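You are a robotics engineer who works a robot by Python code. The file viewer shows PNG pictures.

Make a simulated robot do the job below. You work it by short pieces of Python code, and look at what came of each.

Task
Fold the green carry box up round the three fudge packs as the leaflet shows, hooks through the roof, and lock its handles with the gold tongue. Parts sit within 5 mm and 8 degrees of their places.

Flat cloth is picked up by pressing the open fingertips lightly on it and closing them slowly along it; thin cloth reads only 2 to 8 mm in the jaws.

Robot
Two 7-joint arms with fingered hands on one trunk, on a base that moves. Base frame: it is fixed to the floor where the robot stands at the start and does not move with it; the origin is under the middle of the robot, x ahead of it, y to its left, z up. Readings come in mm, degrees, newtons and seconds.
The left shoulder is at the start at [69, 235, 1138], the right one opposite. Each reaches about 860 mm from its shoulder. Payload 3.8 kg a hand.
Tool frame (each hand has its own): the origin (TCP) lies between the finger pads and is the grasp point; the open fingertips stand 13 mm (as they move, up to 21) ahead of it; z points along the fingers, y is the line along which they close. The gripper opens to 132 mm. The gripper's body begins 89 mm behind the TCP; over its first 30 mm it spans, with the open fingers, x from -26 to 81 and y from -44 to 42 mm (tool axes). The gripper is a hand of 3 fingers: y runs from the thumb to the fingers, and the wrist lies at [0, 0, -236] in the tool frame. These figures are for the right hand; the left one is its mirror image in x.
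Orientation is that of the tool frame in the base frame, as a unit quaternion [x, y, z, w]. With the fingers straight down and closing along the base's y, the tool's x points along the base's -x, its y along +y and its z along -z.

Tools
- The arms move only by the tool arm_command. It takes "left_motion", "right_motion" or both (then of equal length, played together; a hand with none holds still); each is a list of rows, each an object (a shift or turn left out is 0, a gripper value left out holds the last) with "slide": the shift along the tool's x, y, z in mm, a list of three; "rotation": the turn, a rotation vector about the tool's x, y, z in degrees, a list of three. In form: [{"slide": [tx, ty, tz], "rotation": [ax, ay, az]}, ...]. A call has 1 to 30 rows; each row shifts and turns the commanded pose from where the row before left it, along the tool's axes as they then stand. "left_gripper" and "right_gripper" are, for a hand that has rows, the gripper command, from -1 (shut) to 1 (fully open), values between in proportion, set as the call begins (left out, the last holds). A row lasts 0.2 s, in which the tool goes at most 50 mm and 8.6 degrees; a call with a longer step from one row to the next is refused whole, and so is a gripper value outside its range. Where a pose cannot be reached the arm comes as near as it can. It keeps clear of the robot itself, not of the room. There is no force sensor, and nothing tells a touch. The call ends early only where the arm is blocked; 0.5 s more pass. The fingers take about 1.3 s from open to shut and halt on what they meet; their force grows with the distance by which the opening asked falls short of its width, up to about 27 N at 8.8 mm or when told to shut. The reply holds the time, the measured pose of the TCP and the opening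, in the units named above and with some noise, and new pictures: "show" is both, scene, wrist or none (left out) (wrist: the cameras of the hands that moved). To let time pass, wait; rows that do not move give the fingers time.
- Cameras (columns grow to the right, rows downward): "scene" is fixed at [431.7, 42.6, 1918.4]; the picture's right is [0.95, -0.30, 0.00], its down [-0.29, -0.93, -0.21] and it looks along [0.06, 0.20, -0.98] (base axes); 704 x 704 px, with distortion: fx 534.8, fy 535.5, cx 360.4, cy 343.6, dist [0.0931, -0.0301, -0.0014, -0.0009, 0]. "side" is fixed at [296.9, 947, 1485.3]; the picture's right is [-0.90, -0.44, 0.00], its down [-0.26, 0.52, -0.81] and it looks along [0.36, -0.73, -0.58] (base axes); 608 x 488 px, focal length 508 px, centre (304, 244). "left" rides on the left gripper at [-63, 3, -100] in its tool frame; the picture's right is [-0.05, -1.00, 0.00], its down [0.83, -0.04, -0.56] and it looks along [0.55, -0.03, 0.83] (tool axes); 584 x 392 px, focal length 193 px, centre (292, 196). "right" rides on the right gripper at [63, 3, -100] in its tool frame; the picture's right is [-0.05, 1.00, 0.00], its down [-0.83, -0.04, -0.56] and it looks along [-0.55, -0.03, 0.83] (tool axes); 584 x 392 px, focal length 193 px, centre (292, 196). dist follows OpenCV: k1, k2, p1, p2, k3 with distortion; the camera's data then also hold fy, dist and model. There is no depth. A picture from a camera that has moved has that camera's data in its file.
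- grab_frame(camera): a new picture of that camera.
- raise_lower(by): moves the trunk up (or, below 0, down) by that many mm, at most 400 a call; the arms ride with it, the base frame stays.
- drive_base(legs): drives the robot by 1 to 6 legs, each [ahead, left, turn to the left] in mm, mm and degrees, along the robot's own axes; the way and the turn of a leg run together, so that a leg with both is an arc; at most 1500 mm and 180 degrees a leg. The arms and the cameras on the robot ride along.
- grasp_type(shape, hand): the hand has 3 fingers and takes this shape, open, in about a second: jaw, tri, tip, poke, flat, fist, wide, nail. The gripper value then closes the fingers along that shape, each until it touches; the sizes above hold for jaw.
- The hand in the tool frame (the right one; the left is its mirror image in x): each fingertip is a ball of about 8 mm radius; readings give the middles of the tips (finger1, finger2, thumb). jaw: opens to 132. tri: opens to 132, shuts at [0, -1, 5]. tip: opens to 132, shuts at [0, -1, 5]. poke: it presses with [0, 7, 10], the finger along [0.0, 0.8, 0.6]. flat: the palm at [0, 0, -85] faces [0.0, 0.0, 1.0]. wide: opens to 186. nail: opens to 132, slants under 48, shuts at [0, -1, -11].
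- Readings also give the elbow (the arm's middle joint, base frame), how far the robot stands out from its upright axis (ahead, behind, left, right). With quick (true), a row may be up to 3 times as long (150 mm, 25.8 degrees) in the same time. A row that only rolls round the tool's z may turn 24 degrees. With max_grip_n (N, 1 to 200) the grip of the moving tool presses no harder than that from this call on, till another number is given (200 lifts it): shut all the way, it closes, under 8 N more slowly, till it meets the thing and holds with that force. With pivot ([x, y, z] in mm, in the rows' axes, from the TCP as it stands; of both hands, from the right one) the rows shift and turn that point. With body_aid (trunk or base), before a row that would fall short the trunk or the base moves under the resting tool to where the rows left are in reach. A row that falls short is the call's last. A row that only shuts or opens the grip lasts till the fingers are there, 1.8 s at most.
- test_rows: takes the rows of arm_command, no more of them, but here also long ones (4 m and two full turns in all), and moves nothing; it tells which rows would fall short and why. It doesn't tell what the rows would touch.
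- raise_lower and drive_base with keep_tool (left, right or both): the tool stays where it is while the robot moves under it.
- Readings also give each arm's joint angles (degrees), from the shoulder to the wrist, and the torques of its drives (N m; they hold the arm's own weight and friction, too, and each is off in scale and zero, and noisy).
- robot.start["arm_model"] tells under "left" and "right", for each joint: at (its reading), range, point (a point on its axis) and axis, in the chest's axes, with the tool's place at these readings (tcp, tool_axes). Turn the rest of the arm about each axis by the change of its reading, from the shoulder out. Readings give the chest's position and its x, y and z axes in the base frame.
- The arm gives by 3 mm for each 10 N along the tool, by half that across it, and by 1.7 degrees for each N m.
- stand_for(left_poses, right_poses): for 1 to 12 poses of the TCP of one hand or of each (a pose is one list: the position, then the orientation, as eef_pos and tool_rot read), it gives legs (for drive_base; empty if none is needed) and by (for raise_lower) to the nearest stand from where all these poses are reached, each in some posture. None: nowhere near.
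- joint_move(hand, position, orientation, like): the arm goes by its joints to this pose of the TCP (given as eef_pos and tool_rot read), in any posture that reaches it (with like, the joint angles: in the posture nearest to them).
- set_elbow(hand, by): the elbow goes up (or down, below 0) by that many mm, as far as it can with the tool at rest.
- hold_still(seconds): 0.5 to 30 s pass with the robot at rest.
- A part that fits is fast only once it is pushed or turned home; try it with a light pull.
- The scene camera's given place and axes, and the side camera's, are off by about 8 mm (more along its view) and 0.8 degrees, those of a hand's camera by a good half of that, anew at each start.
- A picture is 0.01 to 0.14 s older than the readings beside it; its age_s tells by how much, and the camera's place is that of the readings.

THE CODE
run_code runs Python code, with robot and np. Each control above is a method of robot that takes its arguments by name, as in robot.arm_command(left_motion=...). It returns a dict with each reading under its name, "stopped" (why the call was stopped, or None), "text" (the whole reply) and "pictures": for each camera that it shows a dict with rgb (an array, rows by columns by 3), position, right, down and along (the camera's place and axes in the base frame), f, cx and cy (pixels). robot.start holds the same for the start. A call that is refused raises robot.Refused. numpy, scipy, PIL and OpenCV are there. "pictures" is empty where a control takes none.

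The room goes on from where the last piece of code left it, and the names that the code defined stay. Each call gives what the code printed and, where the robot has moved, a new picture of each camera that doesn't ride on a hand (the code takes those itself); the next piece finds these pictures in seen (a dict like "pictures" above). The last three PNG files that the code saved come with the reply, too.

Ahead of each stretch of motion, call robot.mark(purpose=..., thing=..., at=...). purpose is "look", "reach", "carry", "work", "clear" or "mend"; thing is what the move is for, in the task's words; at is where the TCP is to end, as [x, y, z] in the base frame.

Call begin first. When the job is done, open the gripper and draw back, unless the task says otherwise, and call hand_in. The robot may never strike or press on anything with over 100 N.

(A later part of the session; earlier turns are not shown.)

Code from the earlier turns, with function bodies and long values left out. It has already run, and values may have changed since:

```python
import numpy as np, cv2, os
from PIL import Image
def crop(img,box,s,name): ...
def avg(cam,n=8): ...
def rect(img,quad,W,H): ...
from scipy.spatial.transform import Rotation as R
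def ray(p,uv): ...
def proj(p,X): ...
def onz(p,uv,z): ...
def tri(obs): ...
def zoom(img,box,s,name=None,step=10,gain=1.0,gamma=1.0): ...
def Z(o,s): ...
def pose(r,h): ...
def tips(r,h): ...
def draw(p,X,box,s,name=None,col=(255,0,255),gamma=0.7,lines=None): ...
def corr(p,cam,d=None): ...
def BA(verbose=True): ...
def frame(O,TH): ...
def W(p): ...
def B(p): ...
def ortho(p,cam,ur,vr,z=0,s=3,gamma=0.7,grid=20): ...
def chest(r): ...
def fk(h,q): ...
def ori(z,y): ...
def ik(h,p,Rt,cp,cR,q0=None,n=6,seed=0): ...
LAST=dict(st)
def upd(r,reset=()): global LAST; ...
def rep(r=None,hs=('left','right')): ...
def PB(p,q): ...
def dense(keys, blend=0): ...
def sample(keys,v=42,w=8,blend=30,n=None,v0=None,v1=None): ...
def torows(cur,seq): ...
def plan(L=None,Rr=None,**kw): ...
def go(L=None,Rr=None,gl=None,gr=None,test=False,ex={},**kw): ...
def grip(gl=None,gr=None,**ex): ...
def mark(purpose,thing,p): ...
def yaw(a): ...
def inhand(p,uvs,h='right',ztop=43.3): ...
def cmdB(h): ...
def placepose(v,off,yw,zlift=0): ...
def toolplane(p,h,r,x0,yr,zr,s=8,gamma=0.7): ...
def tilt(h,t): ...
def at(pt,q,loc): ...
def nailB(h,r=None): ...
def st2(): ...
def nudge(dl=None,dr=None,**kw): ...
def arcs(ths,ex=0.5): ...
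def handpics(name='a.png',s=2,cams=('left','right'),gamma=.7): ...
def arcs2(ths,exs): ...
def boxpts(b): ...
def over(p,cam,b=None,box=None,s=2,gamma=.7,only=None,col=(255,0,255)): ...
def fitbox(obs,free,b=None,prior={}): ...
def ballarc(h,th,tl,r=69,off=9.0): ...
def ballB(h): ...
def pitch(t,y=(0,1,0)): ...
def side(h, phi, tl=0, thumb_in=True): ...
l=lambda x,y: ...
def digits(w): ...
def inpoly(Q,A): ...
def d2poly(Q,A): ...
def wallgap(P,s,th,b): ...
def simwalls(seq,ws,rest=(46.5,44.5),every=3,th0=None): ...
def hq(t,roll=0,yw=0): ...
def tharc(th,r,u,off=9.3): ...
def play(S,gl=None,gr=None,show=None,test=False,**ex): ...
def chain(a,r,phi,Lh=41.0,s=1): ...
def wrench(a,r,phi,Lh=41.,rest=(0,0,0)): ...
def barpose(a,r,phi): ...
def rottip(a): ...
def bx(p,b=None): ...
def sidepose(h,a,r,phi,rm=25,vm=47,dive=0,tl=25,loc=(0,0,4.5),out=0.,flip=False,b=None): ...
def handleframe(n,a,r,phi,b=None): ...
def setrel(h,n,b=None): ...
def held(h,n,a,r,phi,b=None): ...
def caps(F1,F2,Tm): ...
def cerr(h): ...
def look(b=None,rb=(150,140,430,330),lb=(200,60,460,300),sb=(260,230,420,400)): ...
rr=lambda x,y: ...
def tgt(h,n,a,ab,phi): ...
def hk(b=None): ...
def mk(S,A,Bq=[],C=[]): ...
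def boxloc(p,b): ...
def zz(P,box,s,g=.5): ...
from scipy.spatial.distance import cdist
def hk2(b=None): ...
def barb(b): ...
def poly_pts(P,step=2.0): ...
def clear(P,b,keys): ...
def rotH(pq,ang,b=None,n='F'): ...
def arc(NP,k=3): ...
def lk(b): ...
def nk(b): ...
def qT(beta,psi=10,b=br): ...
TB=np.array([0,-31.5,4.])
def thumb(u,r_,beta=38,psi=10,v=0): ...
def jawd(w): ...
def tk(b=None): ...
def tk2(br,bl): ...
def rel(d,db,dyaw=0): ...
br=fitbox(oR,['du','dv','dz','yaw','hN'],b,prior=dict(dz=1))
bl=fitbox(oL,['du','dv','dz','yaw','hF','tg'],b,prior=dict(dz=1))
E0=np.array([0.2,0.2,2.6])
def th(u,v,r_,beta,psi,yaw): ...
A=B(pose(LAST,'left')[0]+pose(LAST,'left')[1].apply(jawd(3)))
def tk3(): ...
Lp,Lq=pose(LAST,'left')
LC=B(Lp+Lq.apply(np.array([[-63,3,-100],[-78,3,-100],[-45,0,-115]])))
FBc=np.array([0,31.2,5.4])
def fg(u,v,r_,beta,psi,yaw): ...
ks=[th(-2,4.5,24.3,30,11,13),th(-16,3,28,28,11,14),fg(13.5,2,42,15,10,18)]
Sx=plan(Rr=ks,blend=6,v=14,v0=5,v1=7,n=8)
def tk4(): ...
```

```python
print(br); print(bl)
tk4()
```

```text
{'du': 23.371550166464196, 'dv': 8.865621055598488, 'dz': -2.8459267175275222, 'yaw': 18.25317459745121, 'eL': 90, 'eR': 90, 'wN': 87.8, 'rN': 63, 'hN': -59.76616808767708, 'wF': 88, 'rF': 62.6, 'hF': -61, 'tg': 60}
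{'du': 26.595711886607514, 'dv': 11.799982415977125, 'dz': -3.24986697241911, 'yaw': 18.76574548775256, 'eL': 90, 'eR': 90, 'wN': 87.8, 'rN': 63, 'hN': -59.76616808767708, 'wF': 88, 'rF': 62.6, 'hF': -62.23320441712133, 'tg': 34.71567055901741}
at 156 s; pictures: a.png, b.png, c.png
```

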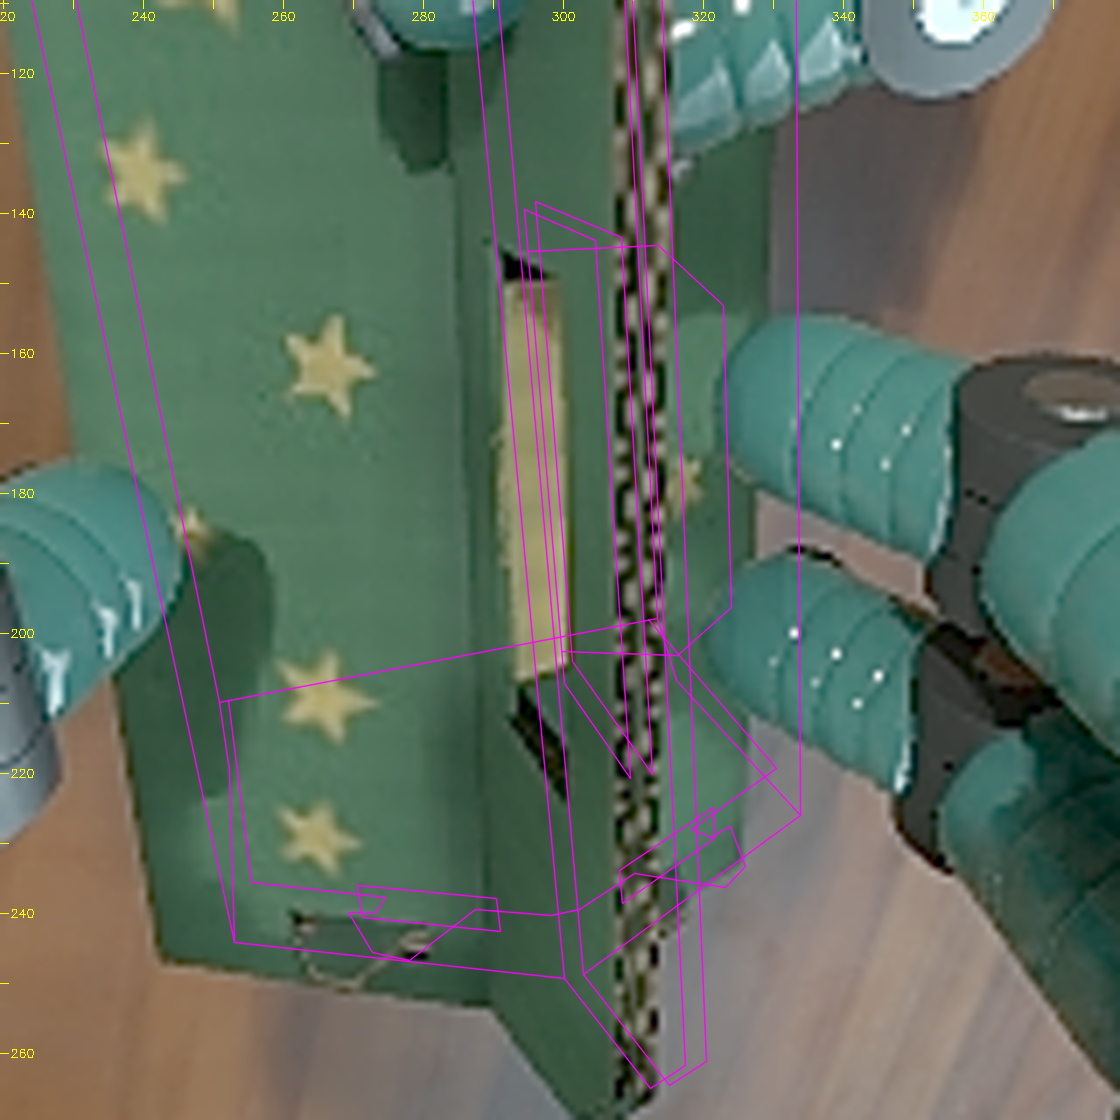

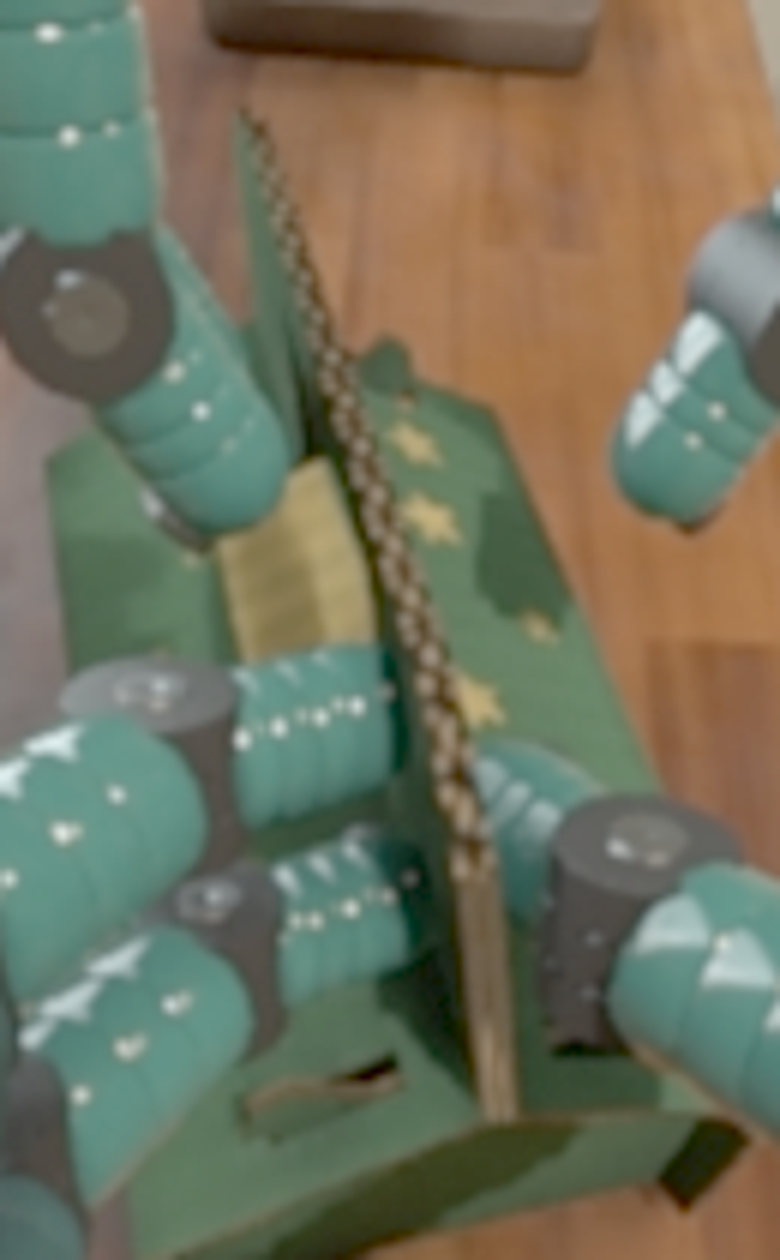

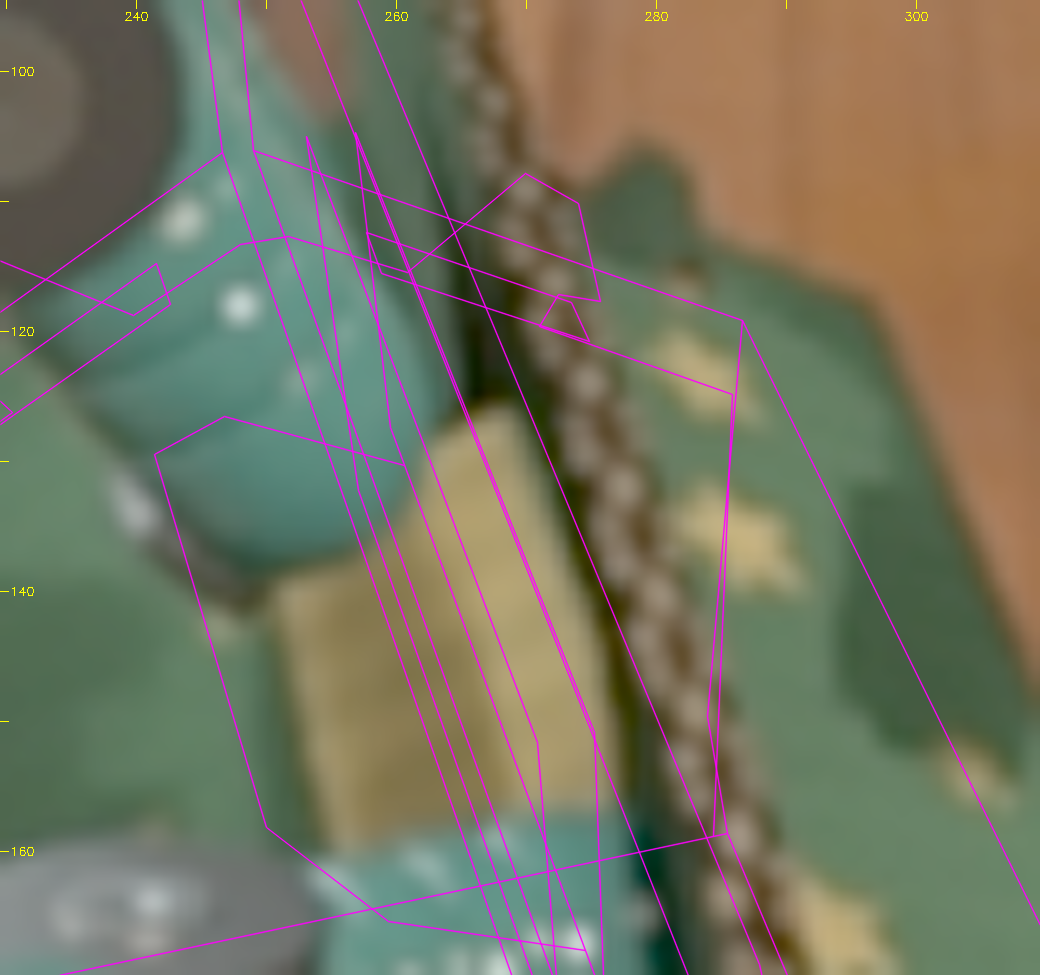

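```python
S={c:avg(c,8) for c in ('right','left','scene','side')}
a=Z((220,110),7); b_=Z((215,50),6)
obsR=[('right',S['right'],'rN',3,a(160,962)),('right',S['right'],'rN',2,a(490,1008)),('right',S['right'],'oN',0,a(502,250)),('right',S['right'],'oN',3,a(510,718)),('right',S['right'],'oN',2,a(565,795))]
br0=dict(br); bl0=dict(bl)
br=fitbox(obsR,['du','dv','dz','yaw','hN'],br0,prior={'dz':1.0,'hN':2})
obsL=[('left',S['left'],'rF',3,b_(50,462)),('left',S['left'],'hF',3,b_(243,108)),('left',S['left'],'rN',3,b_(495,410)),('left',S['left'],'rF',1,b_(490,1120)),('left',S['left'],'rN',0,b_(750,1130)),('left',S['left'],'wN',1,b_(688,1208))]
bl=fitbox(obsL,['du','dv','dz','yaw','hF'],bl0,prior={'dz':1.0,'hF':2})
rep()
print([boxloc(t,br).round(1) for t in tips(LAST,'right')] if True else '')
Image.fromarray(over(S['right'],'right',dict(br,tg=100),box=(220,110,380,270),s=7,gamma=.55)).save('a.png')
Image.fromarray(over(S['left'],'left',dict(bl,tg=100),box=(215,50,345,260),s=6,gamma=.5)).save('b.png')
Image.fromarray(over(S['left'],'left',dict(bl,tg=100),box=(230,95,310,170),s=13,gamma=.5)).save('c.png')
```

```text
{'du': 20.0, 'dv': 4.4, 'dz': -3.2, 'yaw': 13.8, 'hN': -59.7} res [ 0.2 -1.1  0.   0.5 -0.2 -0.6 -0.1 -0.2  0.2  3.1 -0.4  0. ]
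{'du': 20.6, 'dv': 6.6, 'dz': -3.1, 'yaw': 14.4, 'hF': -63.6} res [-0.3 -0.5  0.4  1.2 -0.2 -0.1 -1.5  0.1  5.6 -3.5 -0.   0.8  0.2 -0.7]
t 156.1 stopped None
left: B[  7.3  57.8 104.6] z[-0.02, -0.91, -0.41] y[1.0, -0.02, -0.01] w 3.3 J [  68.6   50.4  -24.6   81.   -61.6   74.8 -148.6] err [ 3.4 -0.7 11.8] 1.0
right: B[  5.9   6.7 121. ] z[0.19, 0.24, -0.95] y[0.93, 0.26, 0.25] w 47.2 J [130.1  40.7 -94.2  80.8 111.9 -65.4  47.6] err [0.7 1.2 2.6] 0.3
[array([ 581.9,  334.2, 1033.2]), array([ 587.5,  310.8, 1028.6]), array([ 524.3,  307. , 1016.3])]
at 156 s; pictures: a.png, b.png, c.png
```

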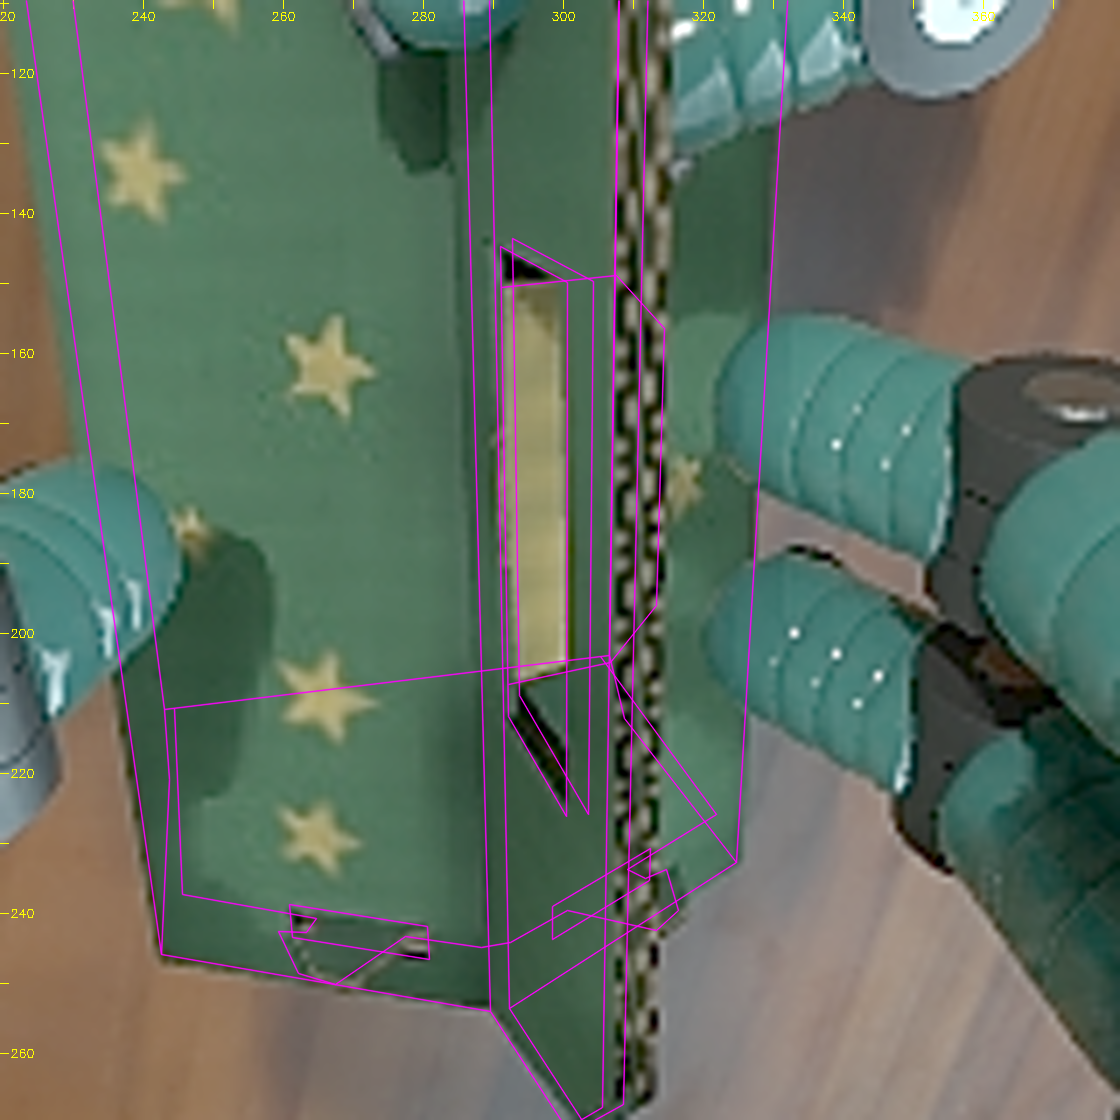

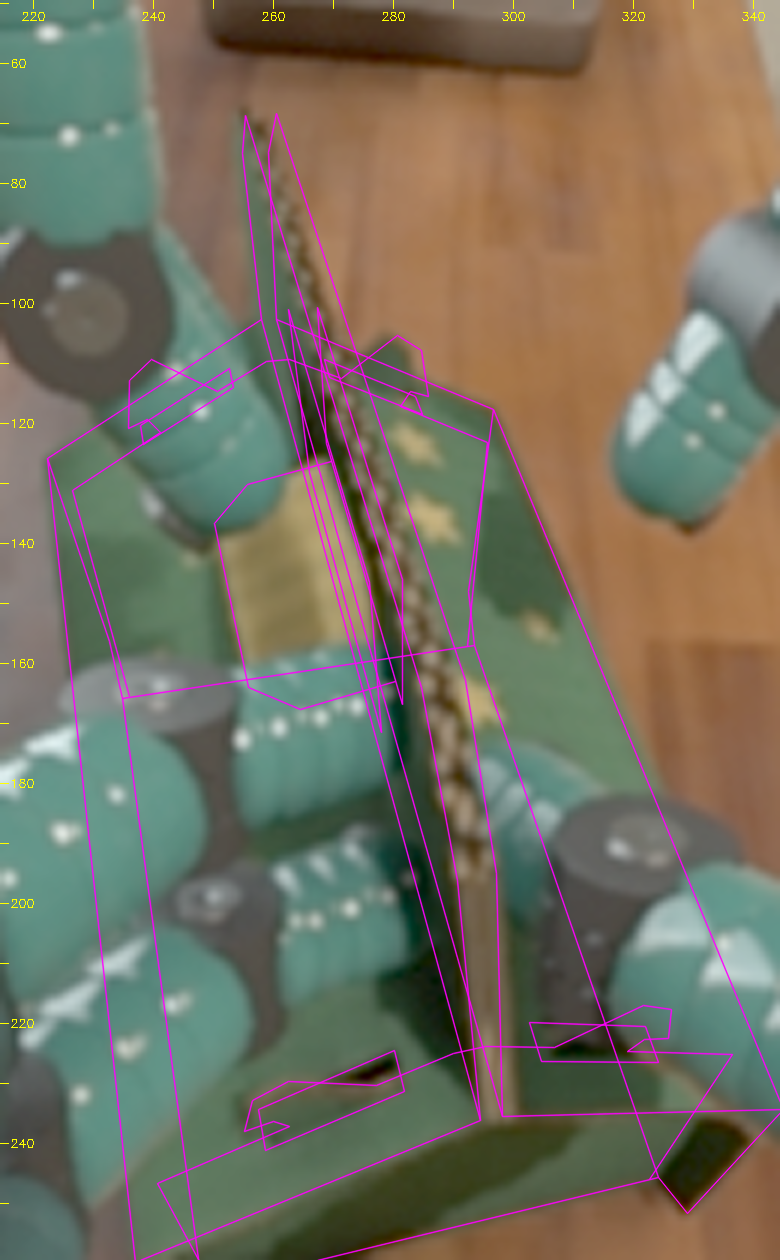

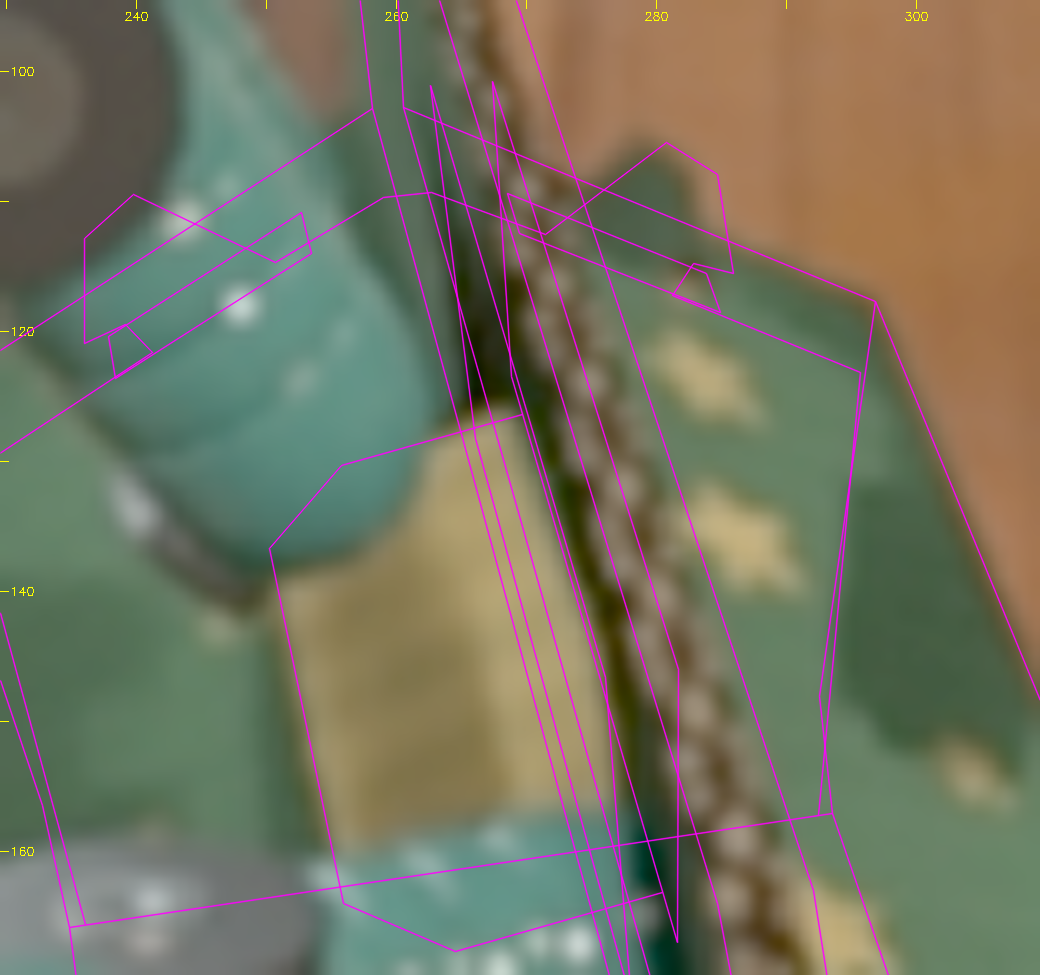

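```python
for h,b in (('right',br),('left',bl)):
    print(h,[ (boxloc(B(t),b)-[0,0,84.7]).round(1).tolist() for t in tips(LAST,h)])
print(FBc,TB,E0)
for tg in (70,85,100,115,130,140):
    o=boxpts(dict(bl,tg=tg))['tg']
    px=proj(corr(S['left'],'left'),W(o))
    print(tg,[(round((p[0]-215)*6),round((p[1]-50)*6)) for p in px], (boxloc(o[2],bl)-[0,0,84.7]).round(1))
# planned path
for r_ in (42,30,22,16,12):
    p,q=fg(13.5,2,r_,15,10,14)
    print(r_,p.round(1))
print(cmdB('right'))
```

```text
right [[18.3, 19.3, 44.4], [18.4, -4.8, 39.8], [-44.0, 6.2, 27.5]]
left [[6.6, 42.2, 32.4], [6.3, 52.6, 10.0], [-8.8, 52.4, 21.9]]
[ 0.  31.2  5.4] [  0.  -31.5   4. ] [0.2 0.2 2.6]
70 [(396, 682), (301, 674), (247, 635), (211, 468), (246, 447), (331, 461)] [16.8 16.  19.1]
85 [(396, 682), (297, 692), (243, 662), (208, 496), (244, 466), (331, 461)] [17.8 16.  14.3]
100 [(396, 682), (300, 709), (249, 687), (214, 523), (247, 485), (331, 461)] [17.5 16.   9.3]
115 [(396, 682), (310, 723), (264, 708), (229, 546), (257, 501), (331, 461)] [15.9 16.   4.6]
130 [(396, 682), (324, 735), (285, 724), (250, 565), (270, 514), (331, 461)] [13.2 16.   0.5]
140 [(396, 682), (337, 740), (303, 732), (266, 574), (282, 521), (331, 461)] [10.8 16.  -1.8]
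42 [  1.7   2.2 118.1]
30 [  1.7   2.2 106.1]
22 [ 1.7  2.2 98.1]
16 [ 1.7  2.2 92.1]
12 [ 1.7  2.2 88.1]
(array([  5.2,   5.5, 118.4]), Rotation.from_matrix(array([[-0.3,  0.9,  0.2],
                            [ 0.9,  0.3,  0.2],
                            [ 0.2,  0.3, -1. ]])))
at 156 s; pictures: none, as the robot has not moved
```

```python
tgt=fg(13.5,2,12,15,10,14)
mark('work','gold tongue',tgt[0])
go(Rr=[fg(13.5,2,27,15,10,14),tgt],v=30,v1=12)
rep()
for h,b in (('right',br),('left',bl)):
    print(h,[ (boxloc(B(t),b)-[0,0,84.7]).round(1).tolist() for t in tips(LAST,h)])
br['tg']=135
S=tk4()
```

```text
t 156.8 stopped None
right: B[ 4.5  2.2 92.5] z[0.21, 0.23, -0.95] y[0.95, 0.19, 0.26] w 47.6 J [130.8  41.2 -98.1  84.8 109.9 -60.8  54.4] err [ 2.9 -0.   4.4] 0.1
t 156.8 stopped None
left: B[  7.3  57.9 104.7] z[-0.02, -0.91, -0.41] y[1.0, -0.02, -0.01] w 3.3 J [  69.    50.8  -24.3   81.5  -61.6   74.8 -148.1] err [ 3.4 -0.6 11.9] 1.0
right: B[ 4.5  2.2 92.5] z[0.21, 0.23, -0.95] y[0.95, 0.19, 0.26] w 47.6 J [130.8  41.2 -98.1  84.8 109.9 -60.8  54.4] err [ 2.9 -0.   4.4] 0.1
right [[16.8, 13.0, 16.1], [15.2, -11.0, 11.5], [-46.2, 4.3, -1.2]]
left [[6.6, 42.2, 32.5], [6.4, 52.7, 10.1], [-8.7, 52.5, 22.0]]
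at 157 s; pictures: scene, side, a.png, b.png, c.png
```

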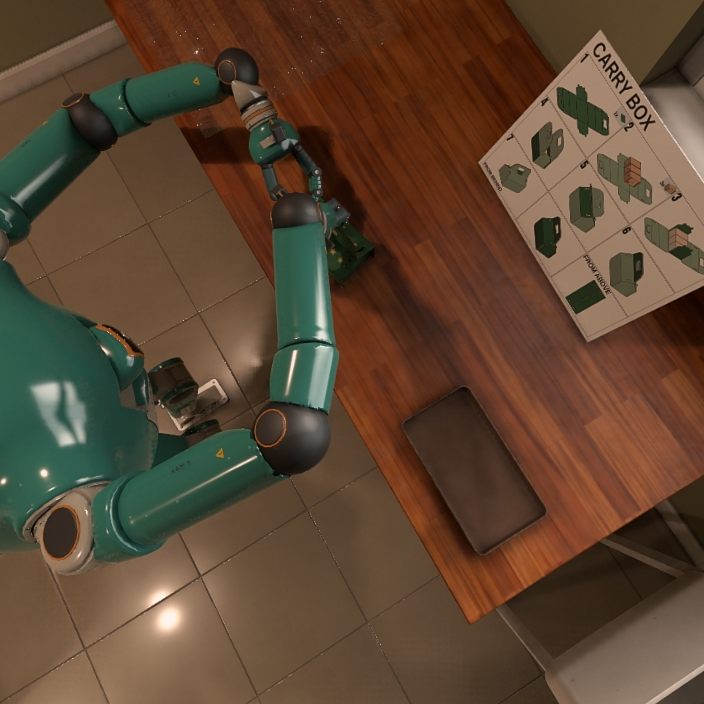

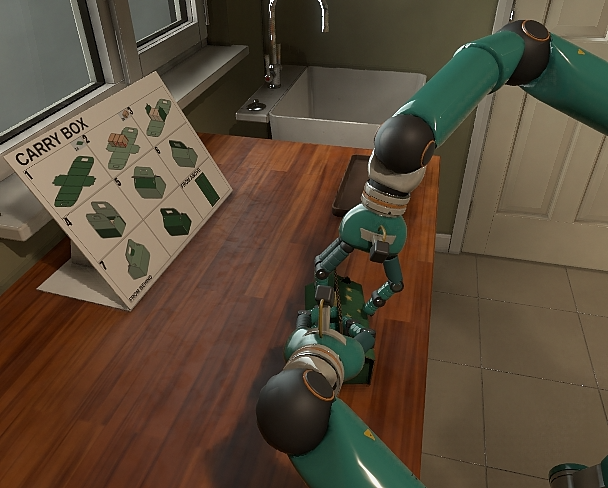

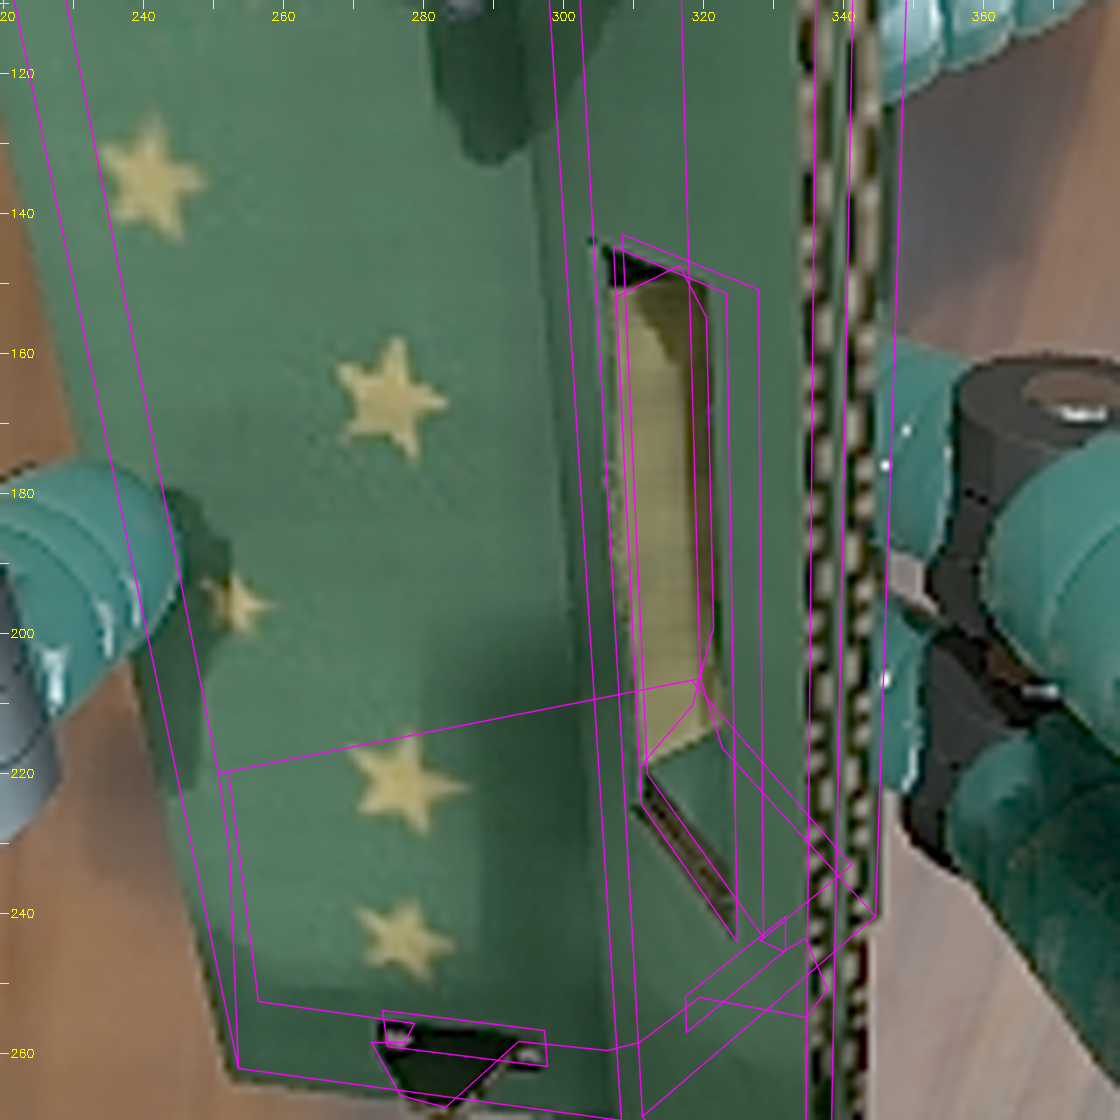

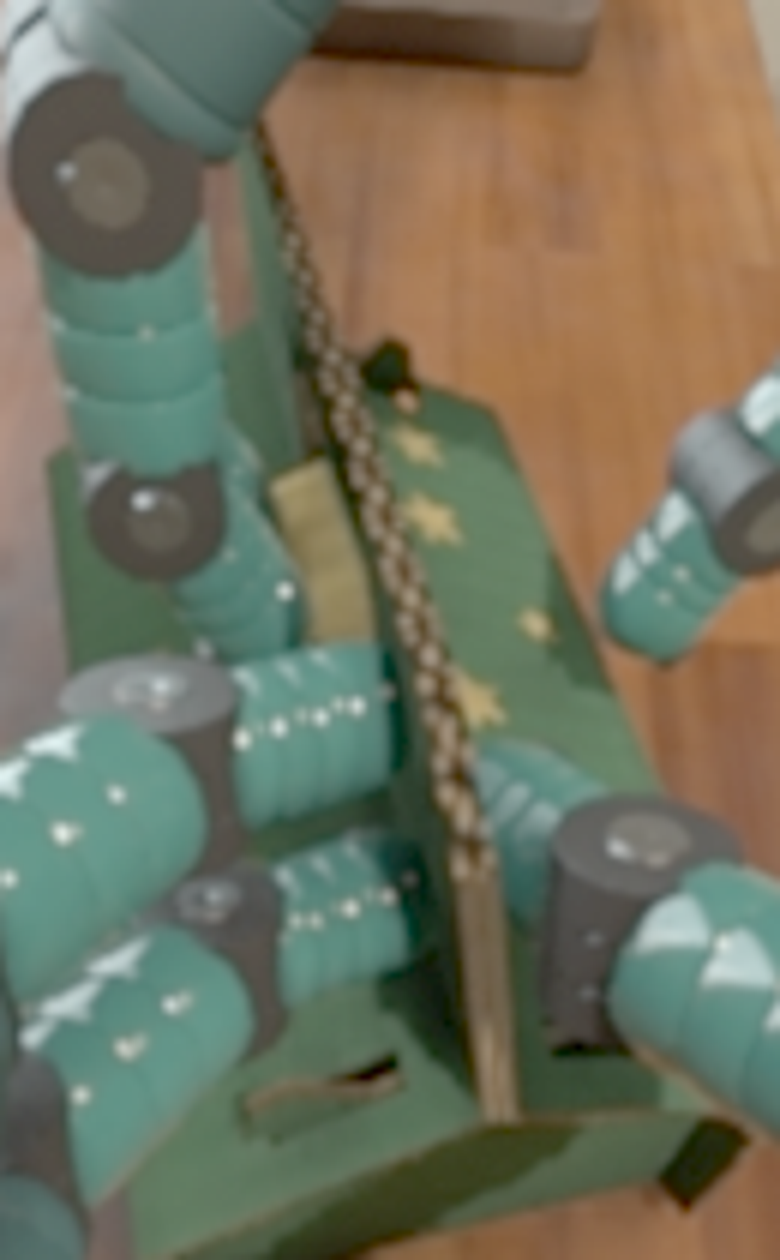

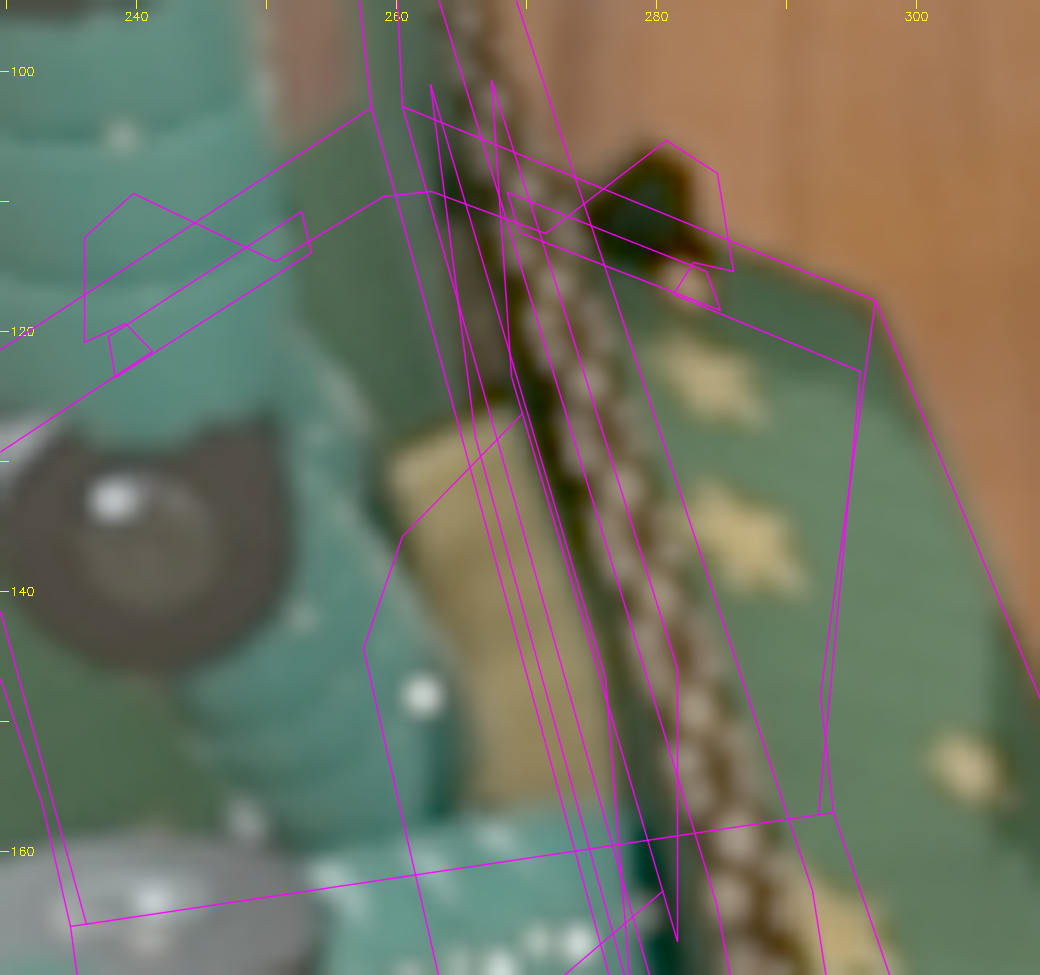

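```python
from PIL import ImageDraw
def ov2(pic,cam,b,box,s,tgs=(100,115,130),g=.5,hs=('right',)):
    im=Image.fromarray(zz(pic,box,s,g)); d=ImageDraw.Draw(im); cp=corr(pic,cam)
    f=lambda P:[((p[0]+.5-box[0])*s,(p[1]+.5-box[1])*s) for p in proj(cp,P)]
    for tg,col in zip(tgs,[(255,0,0),(0,255,255),(255,0,255),(255,255,255)]):
        d.line(f(W(boxpts(dict(b,tg=tg))['tg'])),fill=col,width=1)
    for h in hs:
        for t in tips(LAST,h):
            t=np.array(t); dd=(t-cp['position'])@cp['along']; x,y=f([t])[0]; rr=8*cp['f']/dd*s
            d.ellipse([x-rr,y-rr,x+rr,y+rr],outline=(255,255,0))
    return im
S={c:avg(c,12) for c in ('right','left')}
ov2(S['left'],'left',bl,(230,105,300,180),14).save('a.png')
ov2(S['right'],'right',br,(285,130,375,250),9).save('b.png')
Image.fromarray(zz(S['left'],(230,105,300,180),14,.6)).save('c.png')
```

```text
at 157 s; pictures: a.png, b.png, c.png
```

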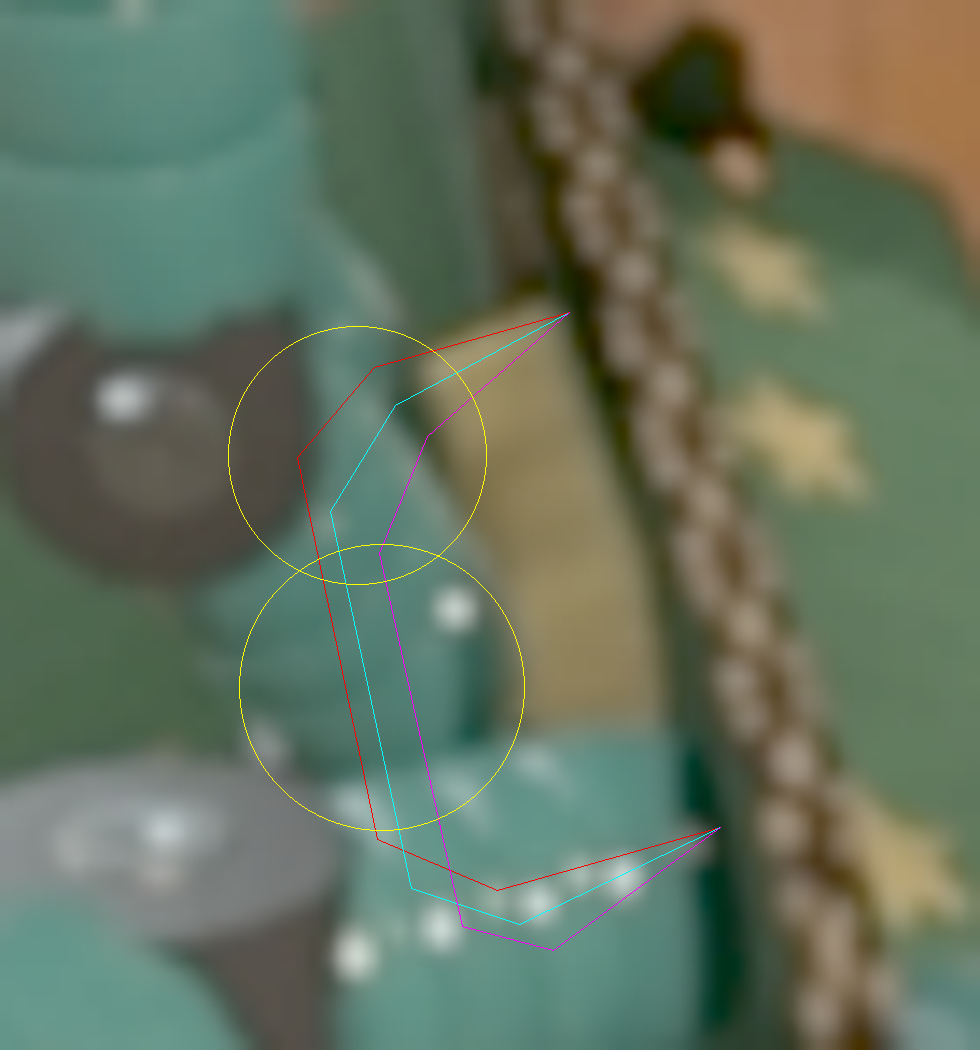

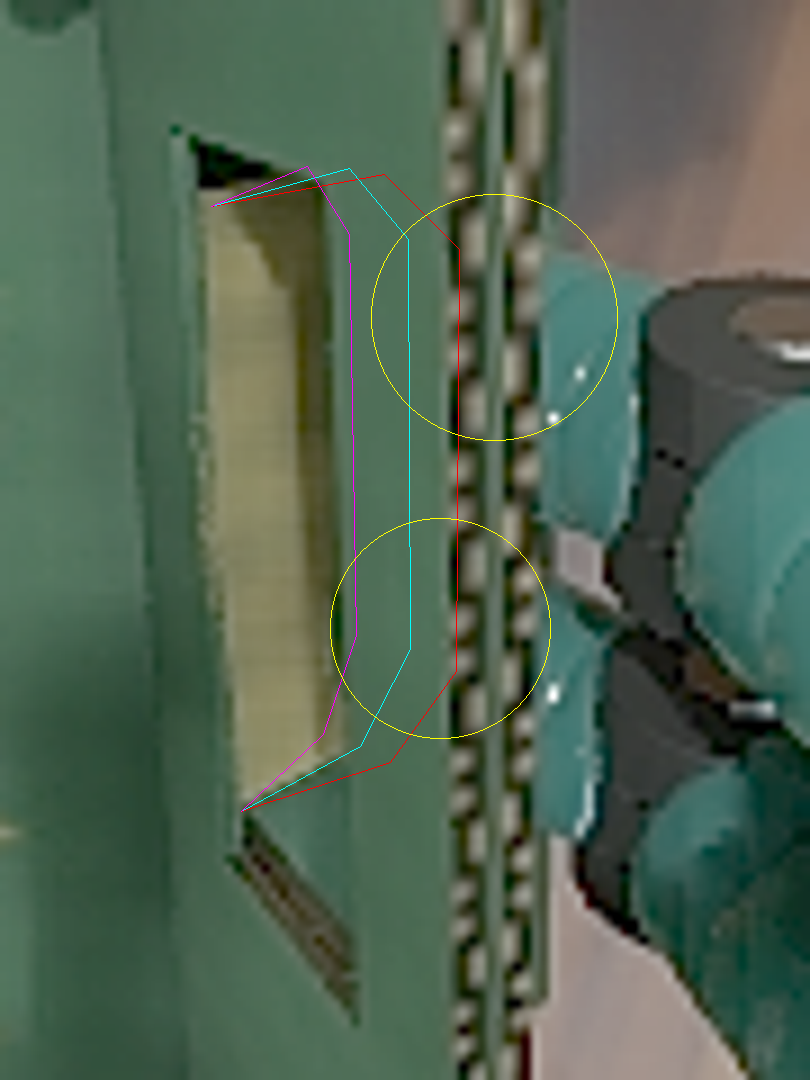

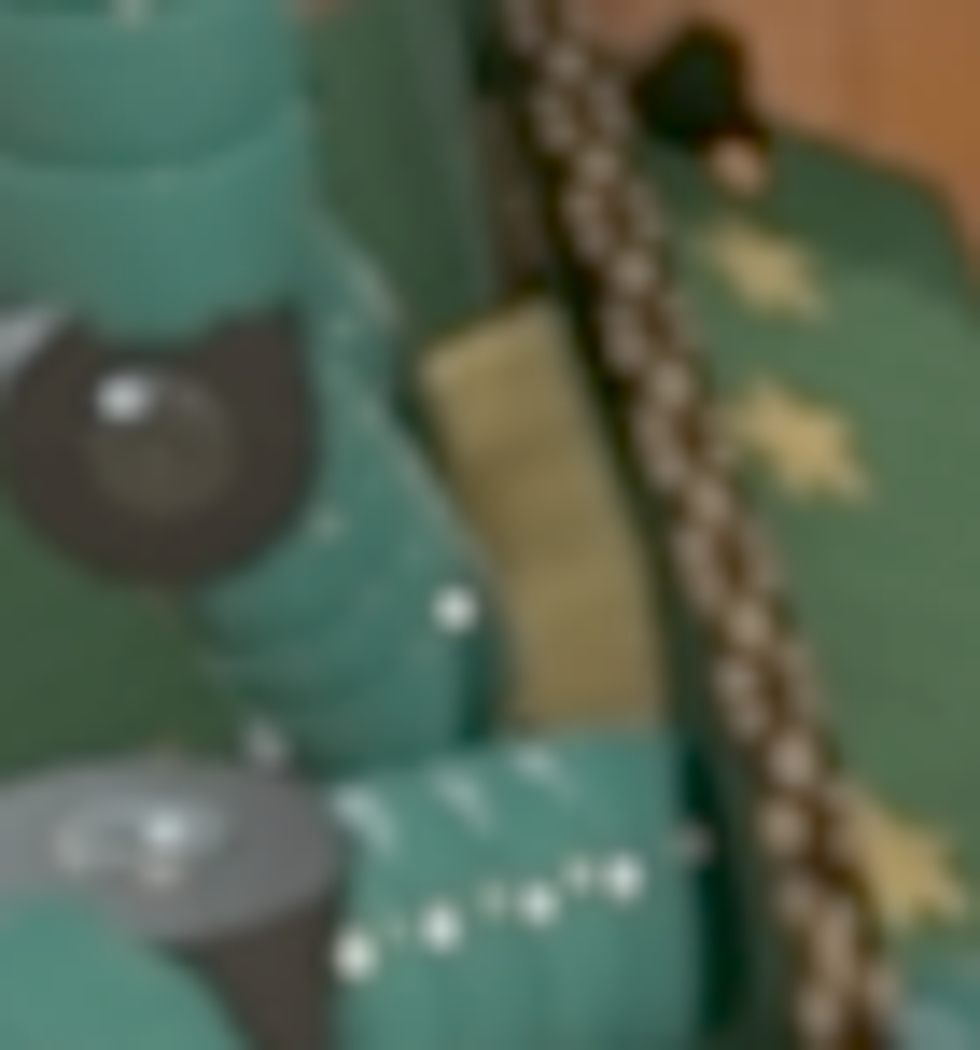

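```python
tgt=fg(11.8,2,9.3,15,10,14)
mark('work','gold tongue',tgt[0])
go(Rr=[tgt],n=3)
rep()
for h,b in (('right',br),('left',bl)):
    print(h,[ (boxloc(B(t),b)-[0,0,84.7]).round(1).tolist() for t in tips(LAST,h)])
S={c:avg(c,12) for c in ('right','left')}
ov2(S['left'],'left',bl,(230,105,300,180),14,tgs=(115,130,145)).save('a.png')
ov2(S['right'],'right',br,(285,130,375,250),9,tgs=(115,130,145)).save('b.png')
Image.fromarray(zz(S['left'],(215,50,345,260),6,.5)).save('c.png')
```

```text
t 157.8 stopped None
right: B[ 2.6  0.7 90.2] z[0.22, 0.23, -0.95] y[0.95, 0.19, 0.26] w 47.8 J [130.8  41.6 -98.3  85.9 109.2 -60.2  55.1] err [ 2.6 -1.1  4.8] 0.5
t 157.8 stopped None
left: B[  7.1  57.8 104.6] z[-0.02, -0.91, -0.41] y[1.0, -0.02, -0.01] w 3.3 J [  69.    50.8  -24.3   81.5  -61.5   74.8 -148.1] err [ 3.2 -0.6 11.8] 1.0
right: B[ 2.6  0.7 90.2] z[0.22, 0.23, -0.95] y[0.95, 0.19, 0.26] w 47.8 J [130.8  41.6 -98.3  85.9 109.2 -60.2  55.1] err [ 2.6 -1.1  4.8] 0.5
right [[14.5, 12.1, 14.0], [15.6, -11.9, 10.9], [-48.4, 3.2, -3.7]]
left [[6.4, 42.3, 32.4], [6.1, 52.7, 10.0], [-8.9, 52.5, 21.9]]
at 158 s; pictures: scene, side, a.png, b.png, c.png
```

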